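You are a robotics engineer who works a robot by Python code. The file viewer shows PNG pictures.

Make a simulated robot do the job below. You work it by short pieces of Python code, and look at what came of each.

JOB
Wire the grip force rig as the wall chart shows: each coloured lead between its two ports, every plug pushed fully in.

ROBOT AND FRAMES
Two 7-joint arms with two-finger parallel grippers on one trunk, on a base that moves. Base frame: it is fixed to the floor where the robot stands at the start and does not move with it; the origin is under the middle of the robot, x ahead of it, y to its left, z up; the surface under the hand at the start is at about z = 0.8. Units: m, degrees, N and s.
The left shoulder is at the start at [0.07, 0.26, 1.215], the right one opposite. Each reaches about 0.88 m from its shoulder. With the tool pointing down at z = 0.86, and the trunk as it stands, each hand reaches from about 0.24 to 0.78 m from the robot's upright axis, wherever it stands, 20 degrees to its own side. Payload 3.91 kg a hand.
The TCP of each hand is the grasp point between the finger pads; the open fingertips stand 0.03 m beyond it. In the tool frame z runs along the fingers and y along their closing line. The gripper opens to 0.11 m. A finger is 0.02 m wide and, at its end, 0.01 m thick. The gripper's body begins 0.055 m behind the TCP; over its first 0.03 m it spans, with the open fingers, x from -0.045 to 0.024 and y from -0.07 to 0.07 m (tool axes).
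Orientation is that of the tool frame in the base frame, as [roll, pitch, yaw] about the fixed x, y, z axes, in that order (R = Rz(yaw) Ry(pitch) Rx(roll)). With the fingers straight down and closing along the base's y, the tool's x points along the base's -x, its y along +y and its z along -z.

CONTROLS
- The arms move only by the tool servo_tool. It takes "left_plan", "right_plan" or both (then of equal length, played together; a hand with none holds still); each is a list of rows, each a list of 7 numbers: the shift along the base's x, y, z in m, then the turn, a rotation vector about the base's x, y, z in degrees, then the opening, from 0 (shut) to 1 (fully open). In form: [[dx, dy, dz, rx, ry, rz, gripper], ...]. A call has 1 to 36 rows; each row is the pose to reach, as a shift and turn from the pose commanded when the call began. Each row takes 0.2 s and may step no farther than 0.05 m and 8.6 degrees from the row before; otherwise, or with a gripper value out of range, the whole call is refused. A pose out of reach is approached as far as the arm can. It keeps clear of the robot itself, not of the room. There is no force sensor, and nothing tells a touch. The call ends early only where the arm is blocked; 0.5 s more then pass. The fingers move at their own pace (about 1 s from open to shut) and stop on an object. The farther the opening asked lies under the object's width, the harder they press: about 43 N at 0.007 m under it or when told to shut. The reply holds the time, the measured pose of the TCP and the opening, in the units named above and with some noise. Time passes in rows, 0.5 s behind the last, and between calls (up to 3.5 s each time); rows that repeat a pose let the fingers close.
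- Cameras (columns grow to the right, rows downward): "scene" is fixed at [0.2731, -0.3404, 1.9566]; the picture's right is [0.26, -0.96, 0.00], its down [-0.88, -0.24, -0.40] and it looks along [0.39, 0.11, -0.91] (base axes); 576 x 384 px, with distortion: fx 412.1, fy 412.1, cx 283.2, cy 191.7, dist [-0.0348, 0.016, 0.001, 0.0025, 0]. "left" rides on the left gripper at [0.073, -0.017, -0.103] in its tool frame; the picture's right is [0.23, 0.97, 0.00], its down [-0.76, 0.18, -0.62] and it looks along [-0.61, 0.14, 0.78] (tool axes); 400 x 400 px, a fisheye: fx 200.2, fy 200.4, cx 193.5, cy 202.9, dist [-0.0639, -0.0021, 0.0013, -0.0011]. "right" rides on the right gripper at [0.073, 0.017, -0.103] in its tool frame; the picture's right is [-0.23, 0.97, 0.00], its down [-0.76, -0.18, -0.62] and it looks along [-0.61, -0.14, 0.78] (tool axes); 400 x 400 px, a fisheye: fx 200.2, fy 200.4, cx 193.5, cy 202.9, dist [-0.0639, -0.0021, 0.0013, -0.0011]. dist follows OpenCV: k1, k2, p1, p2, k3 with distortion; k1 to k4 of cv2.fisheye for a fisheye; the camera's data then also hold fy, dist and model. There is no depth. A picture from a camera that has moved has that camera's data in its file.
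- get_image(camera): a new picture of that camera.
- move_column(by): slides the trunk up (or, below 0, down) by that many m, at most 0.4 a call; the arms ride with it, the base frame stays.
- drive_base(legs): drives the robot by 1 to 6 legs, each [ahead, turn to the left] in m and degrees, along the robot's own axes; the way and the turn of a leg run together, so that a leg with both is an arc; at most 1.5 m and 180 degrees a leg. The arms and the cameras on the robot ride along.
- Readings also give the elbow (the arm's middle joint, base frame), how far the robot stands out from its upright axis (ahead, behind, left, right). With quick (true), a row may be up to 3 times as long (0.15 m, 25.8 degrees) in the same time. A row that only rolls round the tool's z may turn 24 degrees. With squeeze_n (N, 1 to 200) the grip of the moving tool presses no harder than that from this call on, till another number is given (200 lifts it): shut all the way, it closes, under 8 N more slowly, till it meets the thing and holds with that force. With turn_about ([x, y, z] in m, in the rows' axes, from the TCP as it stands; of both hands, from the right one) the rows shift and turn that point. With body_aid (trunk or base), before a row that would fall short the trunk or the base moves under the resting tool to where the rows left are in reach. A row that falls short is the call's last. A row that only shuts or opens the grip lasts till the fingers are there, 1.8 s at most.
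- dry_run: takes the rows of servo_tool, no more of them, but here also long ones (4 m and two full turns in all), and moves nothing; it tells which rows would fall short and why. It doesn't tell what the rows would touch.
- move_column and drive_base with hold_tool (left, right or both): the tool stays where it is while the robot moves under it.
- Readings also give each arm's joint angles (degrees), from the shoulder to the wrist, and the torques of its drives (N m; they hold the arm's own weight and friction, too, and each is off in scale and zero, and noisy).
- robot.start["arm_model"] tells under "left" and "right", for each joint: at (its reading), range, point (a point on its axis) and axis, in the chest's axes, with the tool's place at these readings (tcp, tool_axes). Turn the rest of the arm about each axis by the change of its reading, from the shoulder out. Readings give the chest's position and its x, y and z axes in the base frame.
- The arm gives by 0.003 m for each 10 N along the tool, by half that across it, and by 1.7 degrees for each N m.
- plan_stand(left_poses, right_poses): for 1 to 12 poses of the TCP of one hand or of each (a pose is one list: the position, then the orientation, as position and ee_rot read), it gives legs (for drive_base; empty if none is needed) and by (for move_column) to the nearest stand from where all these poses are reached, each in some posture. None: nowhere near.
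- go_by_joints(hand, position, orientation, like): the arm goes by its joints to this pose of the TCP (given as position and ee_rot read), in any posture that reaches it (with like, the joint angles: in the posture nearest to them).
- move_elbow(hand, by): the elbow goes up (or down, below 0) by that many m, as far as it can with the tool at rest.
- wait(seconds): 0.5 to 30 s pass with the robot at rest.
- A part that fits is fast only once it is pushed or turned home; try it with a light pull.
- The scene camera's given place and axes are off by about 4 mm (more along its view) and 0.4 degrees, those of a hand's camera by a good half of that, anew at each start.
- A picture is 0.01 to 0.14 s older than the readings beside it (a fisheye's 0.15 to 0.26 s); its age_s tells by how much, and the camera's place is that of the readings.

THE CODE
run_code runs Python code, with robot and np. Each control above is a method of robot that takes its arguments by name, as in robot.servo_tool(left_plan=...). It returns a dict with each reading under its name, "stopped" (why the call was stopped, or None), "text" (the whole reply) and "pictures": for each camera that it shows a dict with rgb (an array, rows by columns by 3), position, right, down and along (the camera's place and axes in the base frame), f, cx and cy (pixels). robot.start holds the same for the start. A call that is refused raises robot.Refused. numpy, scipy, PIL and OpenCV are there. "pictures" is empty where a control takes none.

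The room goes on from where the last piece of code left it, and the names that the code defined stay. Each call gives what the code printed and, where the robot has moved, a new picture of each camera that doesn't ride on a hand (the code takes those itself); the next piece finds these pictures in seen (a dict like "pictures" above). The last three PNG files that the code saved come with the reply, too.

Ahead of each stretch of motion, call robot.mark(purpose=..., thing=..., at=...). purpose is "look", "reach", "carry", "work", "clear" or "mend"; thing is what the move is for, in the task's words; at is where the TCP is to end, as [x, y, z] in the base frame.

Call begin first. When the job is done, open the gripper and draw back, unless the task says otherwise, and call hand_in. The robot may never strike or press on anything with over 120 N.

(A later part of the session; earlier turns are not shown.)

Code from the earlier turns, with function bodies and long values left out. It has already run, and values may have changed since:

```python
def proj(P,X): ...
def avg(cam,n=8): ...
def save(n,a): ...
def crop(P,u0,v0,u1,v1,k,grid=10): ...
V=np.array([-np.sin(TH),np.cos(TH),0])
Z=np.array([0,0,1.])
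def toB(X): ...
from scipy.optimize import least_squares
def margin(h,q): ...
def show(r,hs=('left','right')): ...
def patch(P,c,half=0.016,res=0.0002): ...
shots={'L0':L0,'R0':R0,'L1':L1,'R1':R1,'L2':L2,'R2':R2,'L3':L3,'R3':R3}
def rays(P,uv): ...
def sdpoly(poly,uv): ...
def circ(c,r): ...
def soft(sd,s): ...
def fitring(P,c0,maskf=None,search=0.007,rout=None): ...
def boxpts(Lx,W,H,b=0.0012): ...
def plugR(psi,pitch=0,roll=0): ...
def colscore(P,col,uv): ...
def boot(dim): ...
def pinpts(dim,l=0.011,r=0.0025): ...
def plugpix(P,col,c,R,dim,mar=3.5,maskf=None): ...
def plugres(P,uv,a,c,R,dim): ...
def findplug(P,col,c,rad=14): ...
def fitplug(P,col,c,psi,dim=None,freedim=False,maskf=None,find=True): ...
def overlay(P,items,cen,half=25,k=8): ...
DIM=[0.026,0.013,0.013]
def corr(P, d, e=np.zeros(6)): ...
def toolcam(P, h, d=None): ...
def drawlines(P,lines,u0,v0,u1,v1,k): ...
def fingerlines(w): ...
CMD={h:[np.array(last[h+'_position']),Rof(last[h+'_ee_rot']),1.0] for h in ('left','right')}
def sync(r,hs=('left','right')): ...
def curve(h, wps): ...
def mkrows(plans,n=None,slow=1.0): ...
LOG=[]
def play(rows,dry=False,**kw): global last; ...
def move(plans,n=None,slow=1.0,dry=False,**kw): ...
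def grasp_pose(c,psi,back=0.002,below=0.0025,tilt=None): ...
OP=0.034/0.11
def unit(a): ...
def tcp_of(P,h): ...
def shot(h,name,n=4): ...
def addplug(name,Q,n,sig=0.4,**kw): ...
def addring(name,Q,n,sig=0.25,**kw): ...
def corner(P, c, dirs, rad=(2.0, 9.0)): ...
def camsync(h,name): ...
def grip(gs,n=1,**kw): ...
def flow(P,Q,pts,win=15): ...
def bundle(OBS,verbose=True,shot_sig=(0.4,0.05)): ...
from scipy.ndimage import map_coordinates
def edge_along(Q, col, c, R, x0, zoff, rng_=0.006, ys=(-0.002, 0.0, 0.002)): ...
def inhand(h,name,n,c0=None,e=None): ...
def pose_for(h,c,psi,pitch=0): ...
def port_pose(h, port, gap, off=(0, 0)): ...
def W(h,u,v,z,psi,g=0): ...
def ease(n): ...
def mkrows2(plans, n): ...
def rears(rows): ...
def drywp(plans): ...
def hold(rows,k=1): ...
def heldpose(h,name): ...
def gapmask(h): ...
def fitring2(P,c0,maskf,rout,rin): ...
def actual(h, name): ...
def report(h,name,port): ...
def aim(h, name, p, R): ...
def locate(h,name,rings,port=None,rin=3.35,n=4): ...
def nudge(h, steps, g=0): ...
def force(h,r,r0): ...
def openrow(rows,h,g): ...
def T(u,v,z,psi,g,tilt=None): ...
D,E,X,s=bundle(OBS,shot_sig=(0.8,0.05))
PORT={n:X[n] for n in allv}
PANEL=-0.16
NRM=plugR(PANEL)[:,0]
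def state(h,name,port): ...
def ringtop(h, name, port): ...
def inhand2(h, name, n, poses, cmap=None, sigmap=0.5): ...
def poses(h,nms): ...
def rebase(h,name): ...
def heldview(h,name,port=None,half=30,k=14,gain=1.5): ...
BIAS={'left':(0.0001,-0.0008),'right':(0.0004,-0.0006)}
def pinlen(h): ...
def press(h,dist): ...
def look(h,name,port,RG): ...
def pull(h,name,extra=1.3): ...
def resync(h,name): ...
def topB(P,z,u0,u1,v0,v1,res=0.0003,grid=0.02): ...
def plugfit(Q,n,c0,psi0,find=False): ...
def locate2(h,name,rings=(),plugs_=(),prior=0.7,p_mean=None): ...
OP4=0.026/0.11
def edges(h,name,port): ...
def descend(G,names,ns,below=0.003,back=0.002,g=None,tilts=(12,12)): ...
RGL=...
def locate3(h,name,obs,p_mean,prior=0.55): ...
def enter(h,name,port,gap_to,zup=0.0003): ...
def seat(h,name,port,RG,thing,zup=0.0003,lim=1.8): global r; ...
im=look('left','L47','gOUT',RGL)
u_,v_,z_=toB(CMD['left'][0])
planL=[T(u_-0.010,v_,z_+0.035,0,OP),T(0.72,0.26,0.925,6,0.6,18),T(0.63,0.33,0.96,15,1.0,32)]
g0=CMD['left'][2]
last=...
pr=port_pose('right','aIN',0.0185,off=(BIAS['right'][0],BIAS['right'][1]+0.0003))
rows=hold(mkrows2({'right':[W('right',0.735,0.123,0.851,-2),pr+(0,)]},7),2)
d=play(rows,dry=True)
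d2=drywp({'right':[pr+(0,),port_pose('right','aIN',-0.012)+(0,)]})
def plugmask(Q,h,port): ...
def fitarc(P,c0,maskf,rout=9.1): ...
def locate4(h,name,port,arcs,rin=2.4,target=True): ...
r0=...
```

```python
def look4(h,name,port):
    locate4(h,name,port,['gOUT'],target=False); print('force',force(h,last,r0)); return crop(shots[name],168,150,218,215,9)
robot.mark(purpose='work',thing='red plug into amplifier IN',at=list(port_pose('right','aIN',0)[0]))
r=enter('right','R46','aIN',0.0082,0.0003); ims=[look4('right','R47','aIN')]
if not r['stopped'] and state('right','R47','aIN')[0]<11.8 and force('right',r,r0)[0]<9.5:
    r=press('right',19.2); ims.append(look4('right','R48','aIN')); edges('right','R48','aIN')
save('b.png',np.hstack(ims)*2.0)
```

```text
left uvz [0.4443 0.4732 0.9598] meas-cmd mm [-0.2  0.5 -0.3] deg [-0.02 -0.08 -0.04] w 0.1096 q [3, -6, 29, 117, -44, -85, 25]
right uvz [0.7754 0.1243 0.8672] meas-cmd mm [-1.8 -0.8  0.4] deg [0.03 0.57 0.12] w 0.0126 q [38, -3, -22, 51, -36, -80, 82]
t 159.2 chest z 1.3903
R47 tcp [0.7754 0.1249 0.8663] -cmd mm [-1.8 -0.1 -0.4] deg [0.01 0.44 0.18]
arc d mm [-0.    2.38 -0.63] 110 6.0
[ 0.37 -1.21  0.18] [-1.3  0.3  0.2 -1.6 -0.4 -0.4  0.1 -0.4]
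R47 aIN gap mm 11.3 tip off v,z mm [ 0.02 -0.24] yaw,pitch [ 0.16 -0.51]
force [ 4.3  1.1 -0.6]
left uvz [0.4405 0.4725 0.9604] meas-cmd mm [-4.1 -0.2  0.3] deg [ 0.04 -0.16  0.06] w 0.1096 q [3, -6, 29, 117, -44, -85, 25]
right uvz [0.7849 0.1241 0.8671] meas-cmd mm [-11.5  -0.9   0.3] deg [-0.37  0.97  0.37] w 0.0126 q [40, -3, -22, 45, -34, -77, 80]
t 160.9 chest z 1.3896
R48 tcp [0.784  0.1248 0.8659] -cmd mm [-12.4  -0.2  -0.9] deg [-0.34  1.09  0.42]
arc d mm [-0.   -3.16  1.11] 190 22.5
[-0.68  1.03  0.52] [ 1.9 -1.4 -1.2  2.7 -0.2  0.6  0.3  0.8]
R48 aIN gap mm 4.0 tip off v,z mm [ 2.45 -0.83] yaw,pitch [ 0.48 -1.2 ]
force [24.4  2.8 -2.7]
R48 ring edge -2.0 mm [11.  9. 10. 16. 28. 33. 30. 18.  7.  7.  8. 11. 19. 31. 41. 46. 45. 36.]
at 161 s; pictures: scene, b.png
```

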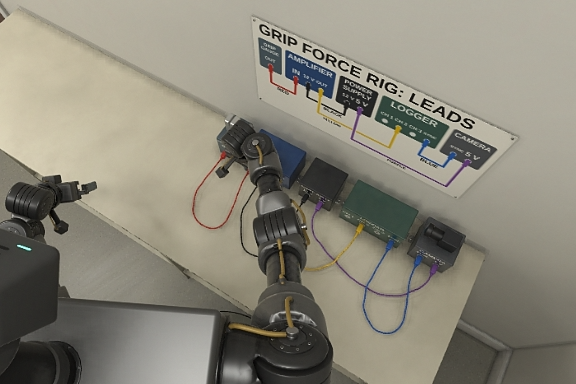

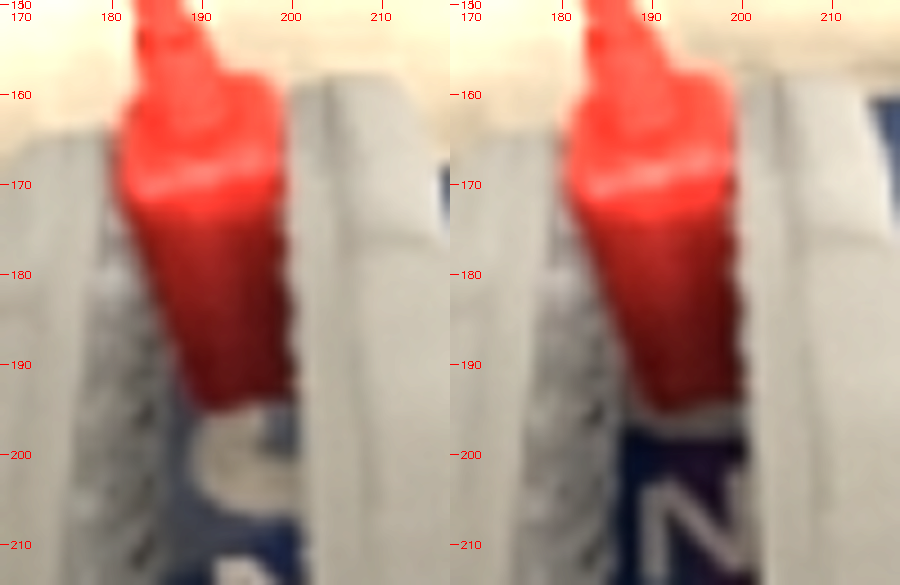

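```python
def strip(name):
    I=shots[name]['rgb'].astype(float); u=196.5 if name[0]=='R' else 186.5
    vs=np.arange(189,202,0.05); P_=np.stack([np.mean([map_coordinates(I[...,k],[vs,np.full_like(vs,u+du)],order=3) for du in(-1,0,1)],0) for k in range(3)],1)
    mn=P_.min(1); d=np.gradient(mn); i2=np.argmin(np.where(vs>194,d,0)); i1=np.argmax(np.where(vs<vs[i2],d,-9))
    return vs[i1].round(1),vs[i2].round(1),(vs[i2]-vs[i1]).round(1)
for nm,k in [('p5','L13'),('c5','R12'),('cSYNC','R20'),('lSYNC','L23'),('p12','R30'),('a12','L31'),('aOUT','L38'),('CH2','R40'),('gOUT','L47'),('aIN','R48')]: print(nm,strip(k))
E['R48']=np.r_[(np.array(last['right_position'])-tcp_of(shots['R48'],'right')[0])/2,0,0,0]
robot.mark(purpose='work',thing='light pull on the red plug',at=list(port_pose('right','aIN',0)[0]))
r=pull('right','R48',2.8); shot('right','R49'); print(force('right',r,r0),strip('R49'))
save('b.png',np.hstack([crop(shots[k],168,150,218,215,9) for k in('R48','R49')])*2.0)
```

```text
p5 (np.float64(192.9), np.float64(196.8), np.float64(4.0))
c5 (np.float64(191.5), np.float64(196.6), np.float64(5.1))
cSYNC (np.float64(195.4), np.float64(199.5), np.float64(4.2))
lSYNC (np.float64(191.5), np.float64(195.5), np.float64(4.0))
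p12 (np.float64(192.8), np.float64(197.0), np.float64(4.3))
a12 (np.float64(194.3), np.float64(198.4), np.float64(4.1))
aOUT (np.float64(191.4), np.float64(196.7), np.float64(5.3))
CH2 (np.float64(193.7), np.float64(198.4), np.float64(4.7))
gOUT (np.float64(192.7), np.float64(196.8), np.float64(4.1))
aIN (np.float64(194.3), np.float64(198.4), np.float64(4.1))
left uvz [0.4442 0.4733 0.9589] meas-cmd mm [-0.3  0.6 -1.2] deg [-0.02  0.05 -0.08] w 0.1096 q [3, -6, 29, 117, -44, -85, 25]
right uvz [0.7853 0.125  0.8666] meas-cmd mm [ 3.6 -0.1 -0.2] deg [ 0.03 -0.13 -0.08] w 0.0126 q [39, -3, -22, 49, -34, -78, 81]
t 162.1 chest z 1.3903
R49 tcp [0.7844 0.1229 0.8673] -cmd mm [ 2.8 -2.1  0.5] deg [ 0.06 -0.12 -0.13]
[-4.   1.8 -0.5] (np.float64(194.4), np.float64(198.4), np.float64(4.0))
at 162 s; pictures: scene, b.png
```

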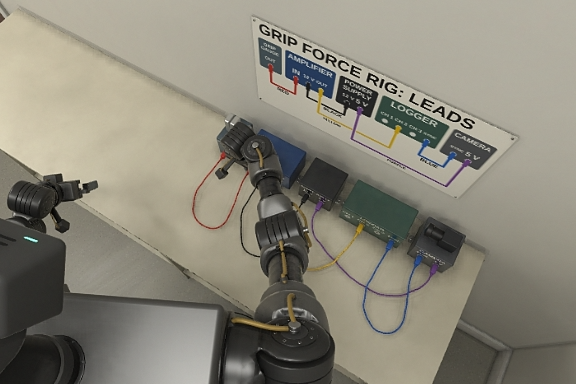

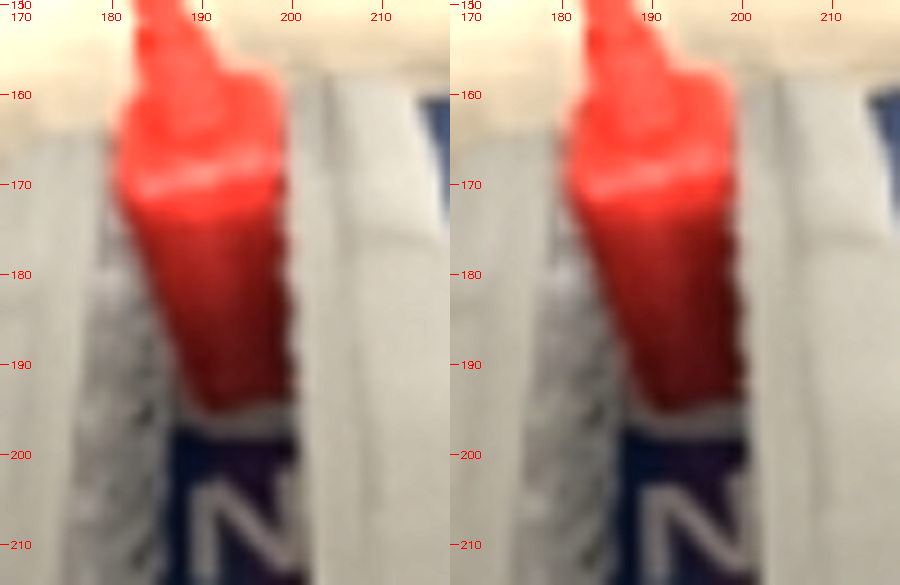

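```python
u_,v_,z_=toB(CMD['right'][0]); planR=[T(u_-0.008,v_,z_+0.035,0,OP4,8),T(0.72,0.08,0.925,0,0.5,16),T(0.60,-0.08,0.965,5,1.0,32)]
g0=CMD['right'][2]; CMD['right'][2]=OP4
rows=hold(openrow(mkrows2({'right':planR},11),'right',OP4),1); CMD['right'][2]=g0
d=play(rows,dry=True)
if 'every row' in d['text']:
    robot.mark(purpose='clear',thing='red plug in amplifier IN',at=list(planR[-1][0]))
    r=play(rows)
    Bq=shot('right','R50'); S4=avg('scene',8); Sq=corr(S4,D['S'],E.get('S0',np.zeros(6)))
    save('a.png',crop(S4,170,95,480,350,4,0)); save('c.png',crop(Bq,0,0,400,400,3,0))
    wiring={'gOUT':'red','aIN':'red','a12':'blk','aOUT':'yel','p12':'blk','p5':'pur','CH2':'yel','lSYNC':'blu','cSYNC':'blu','c5':'pur'}
    ims=[overlay(Sq,[(PORT[k]-NRM*0.0135+boxpts(*DIM)@plugR(PANEL).T,(0,255,0))],proj(Sq,PORT[k]-NRM*0.013),10,14) for k in wiring]
    save('b.png',np.vstack([np.hstack(ims[:5]),np.hstack(ims[5:])]))
```

```text
dry 13 rows: every row is in reach
left uvz [0.4435 0.4723 0.9608] meas-cmd mm [-1.  -0.4  0.7] deg [-0.02  0.05 -0.08] w 0.1096 q [3, -6, 29, 117, -44, -85, 25]
right uvz [ 0.6013 -0.0812  0.9647] meas-cmd mm [ 1.3 -1.2 -0.3] deg [0.24 0.12 0.16] w 0.1076 q [-6, 13, -18, 132, -54, -104, 94]
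t 165.1 chest z 1.3895
R50 tcp [ 0.6012 -0.0816  0.9649] -cmd mm [ 1.2 -1.6 -0.1] deg [0.12 0.01 0.13]
at 165 s; pictures: scene, a.png, c.png, b.png
```

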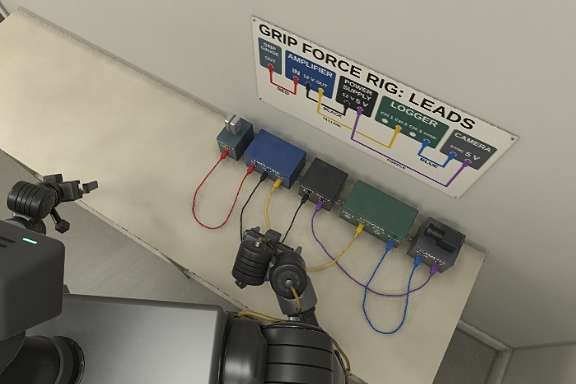

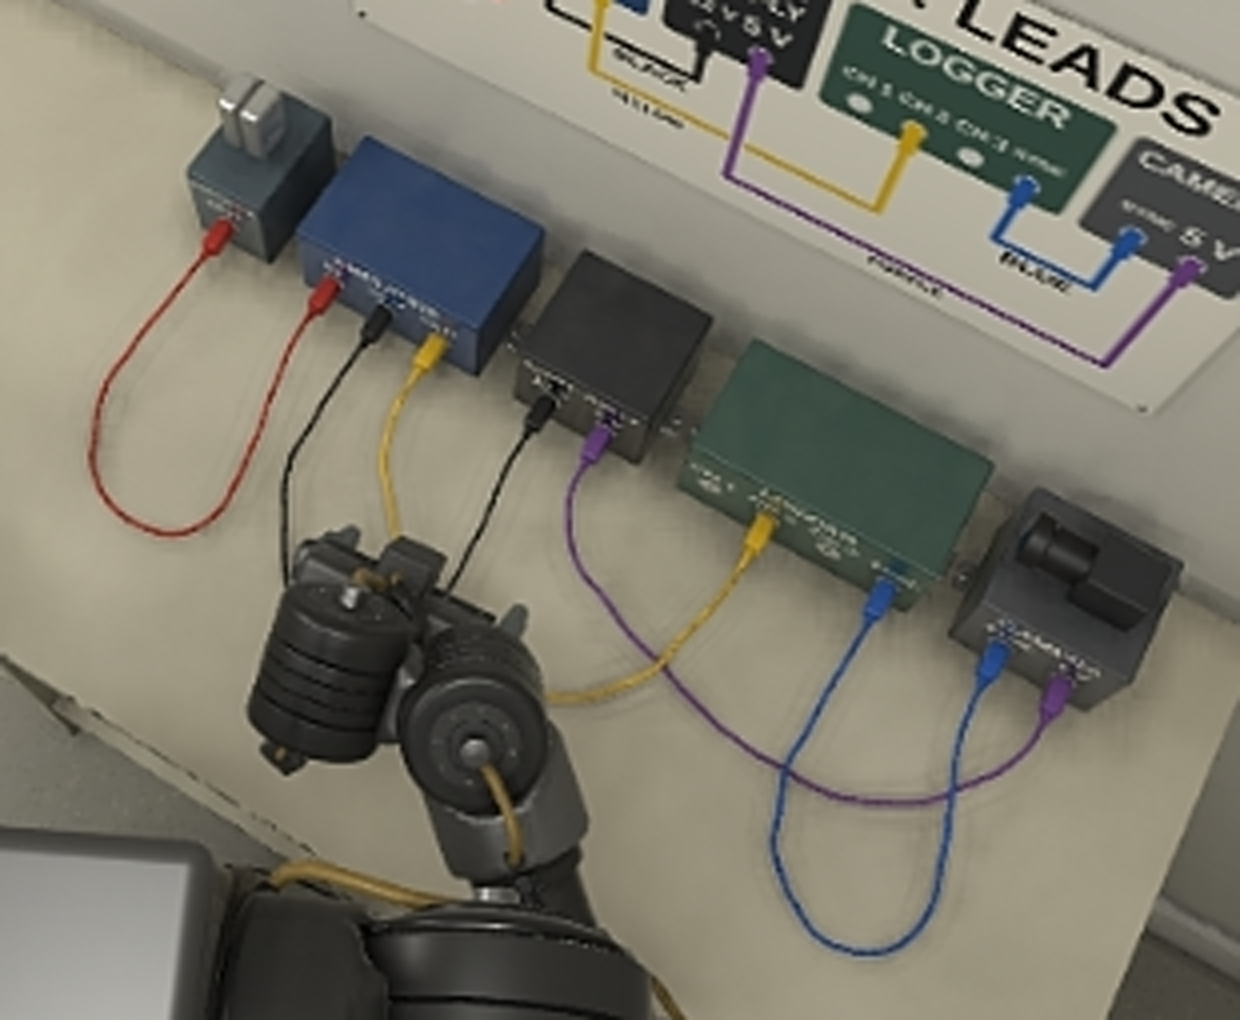

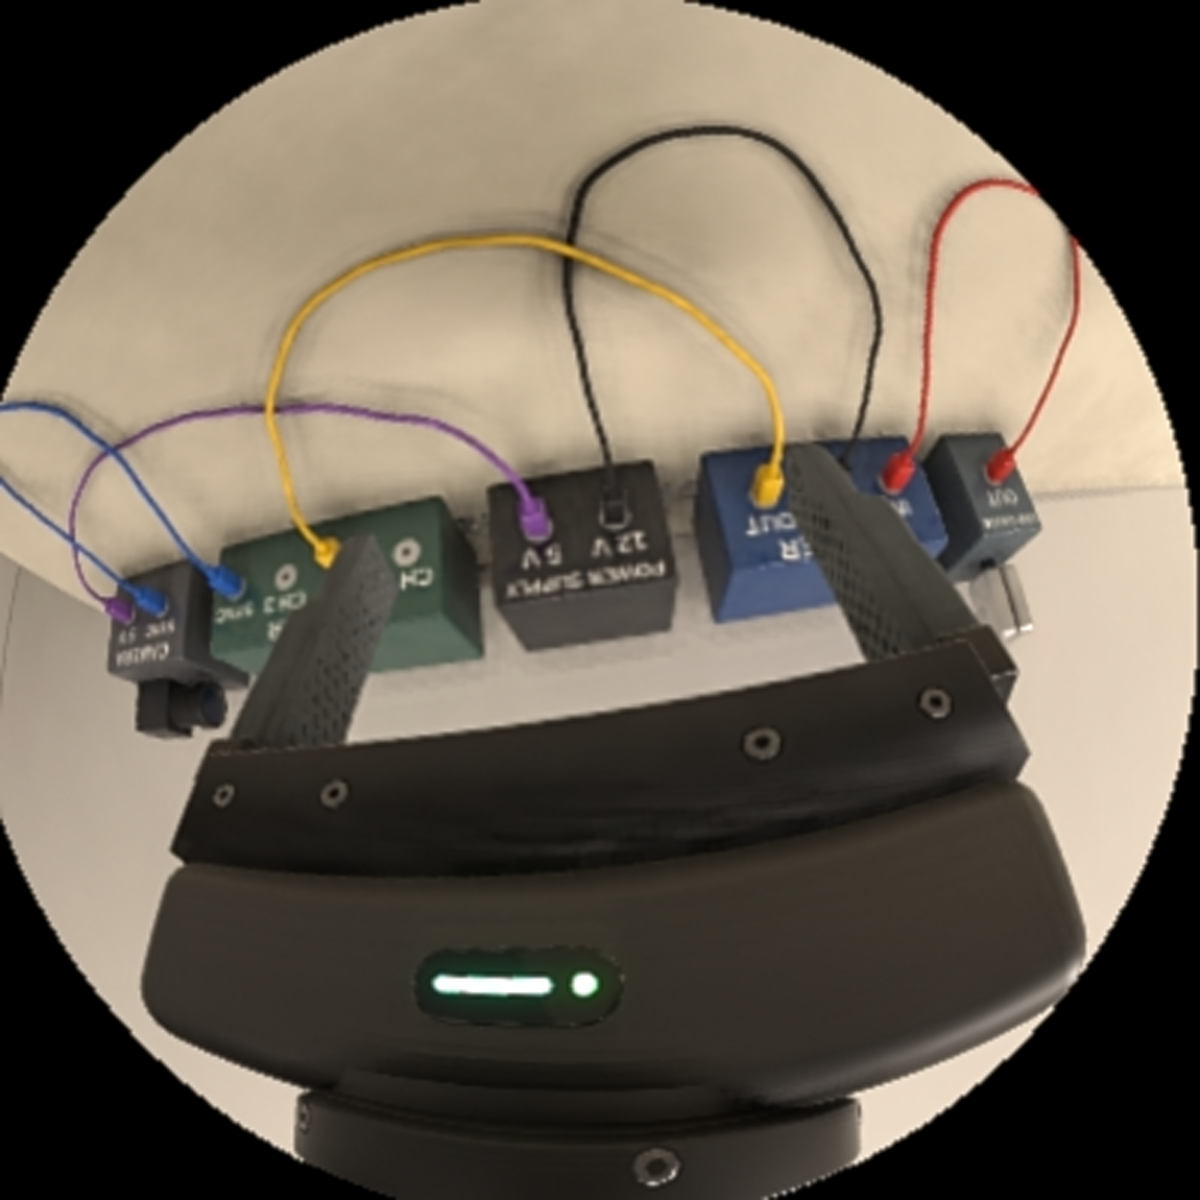

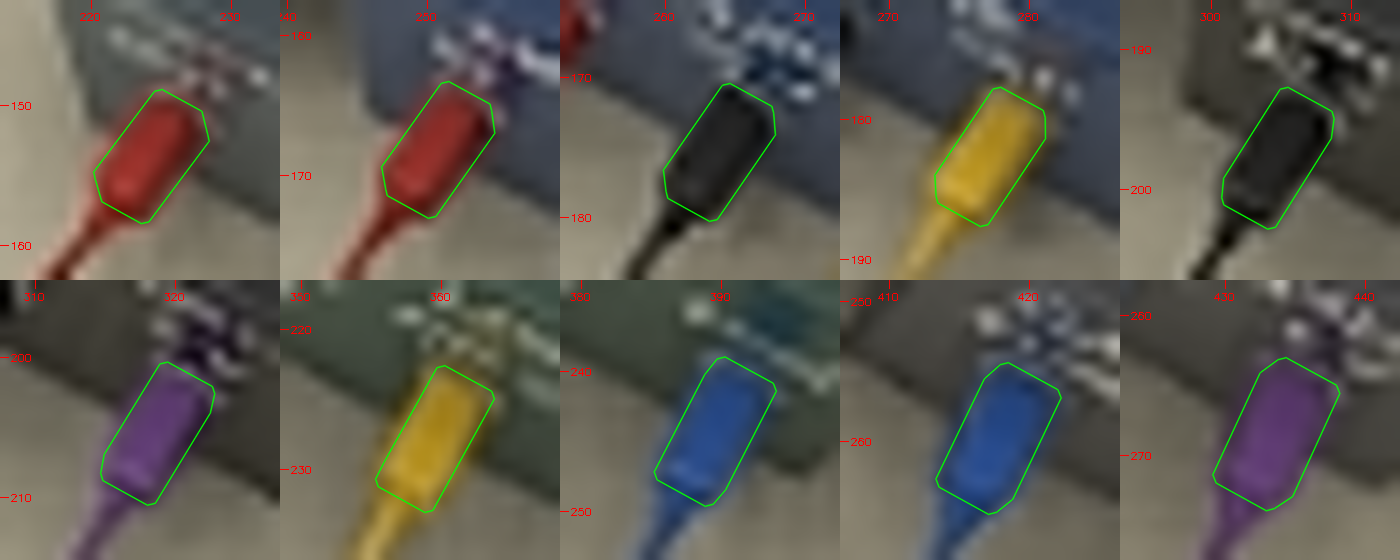

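Request:
hand_in()

```text
Handed in.
```

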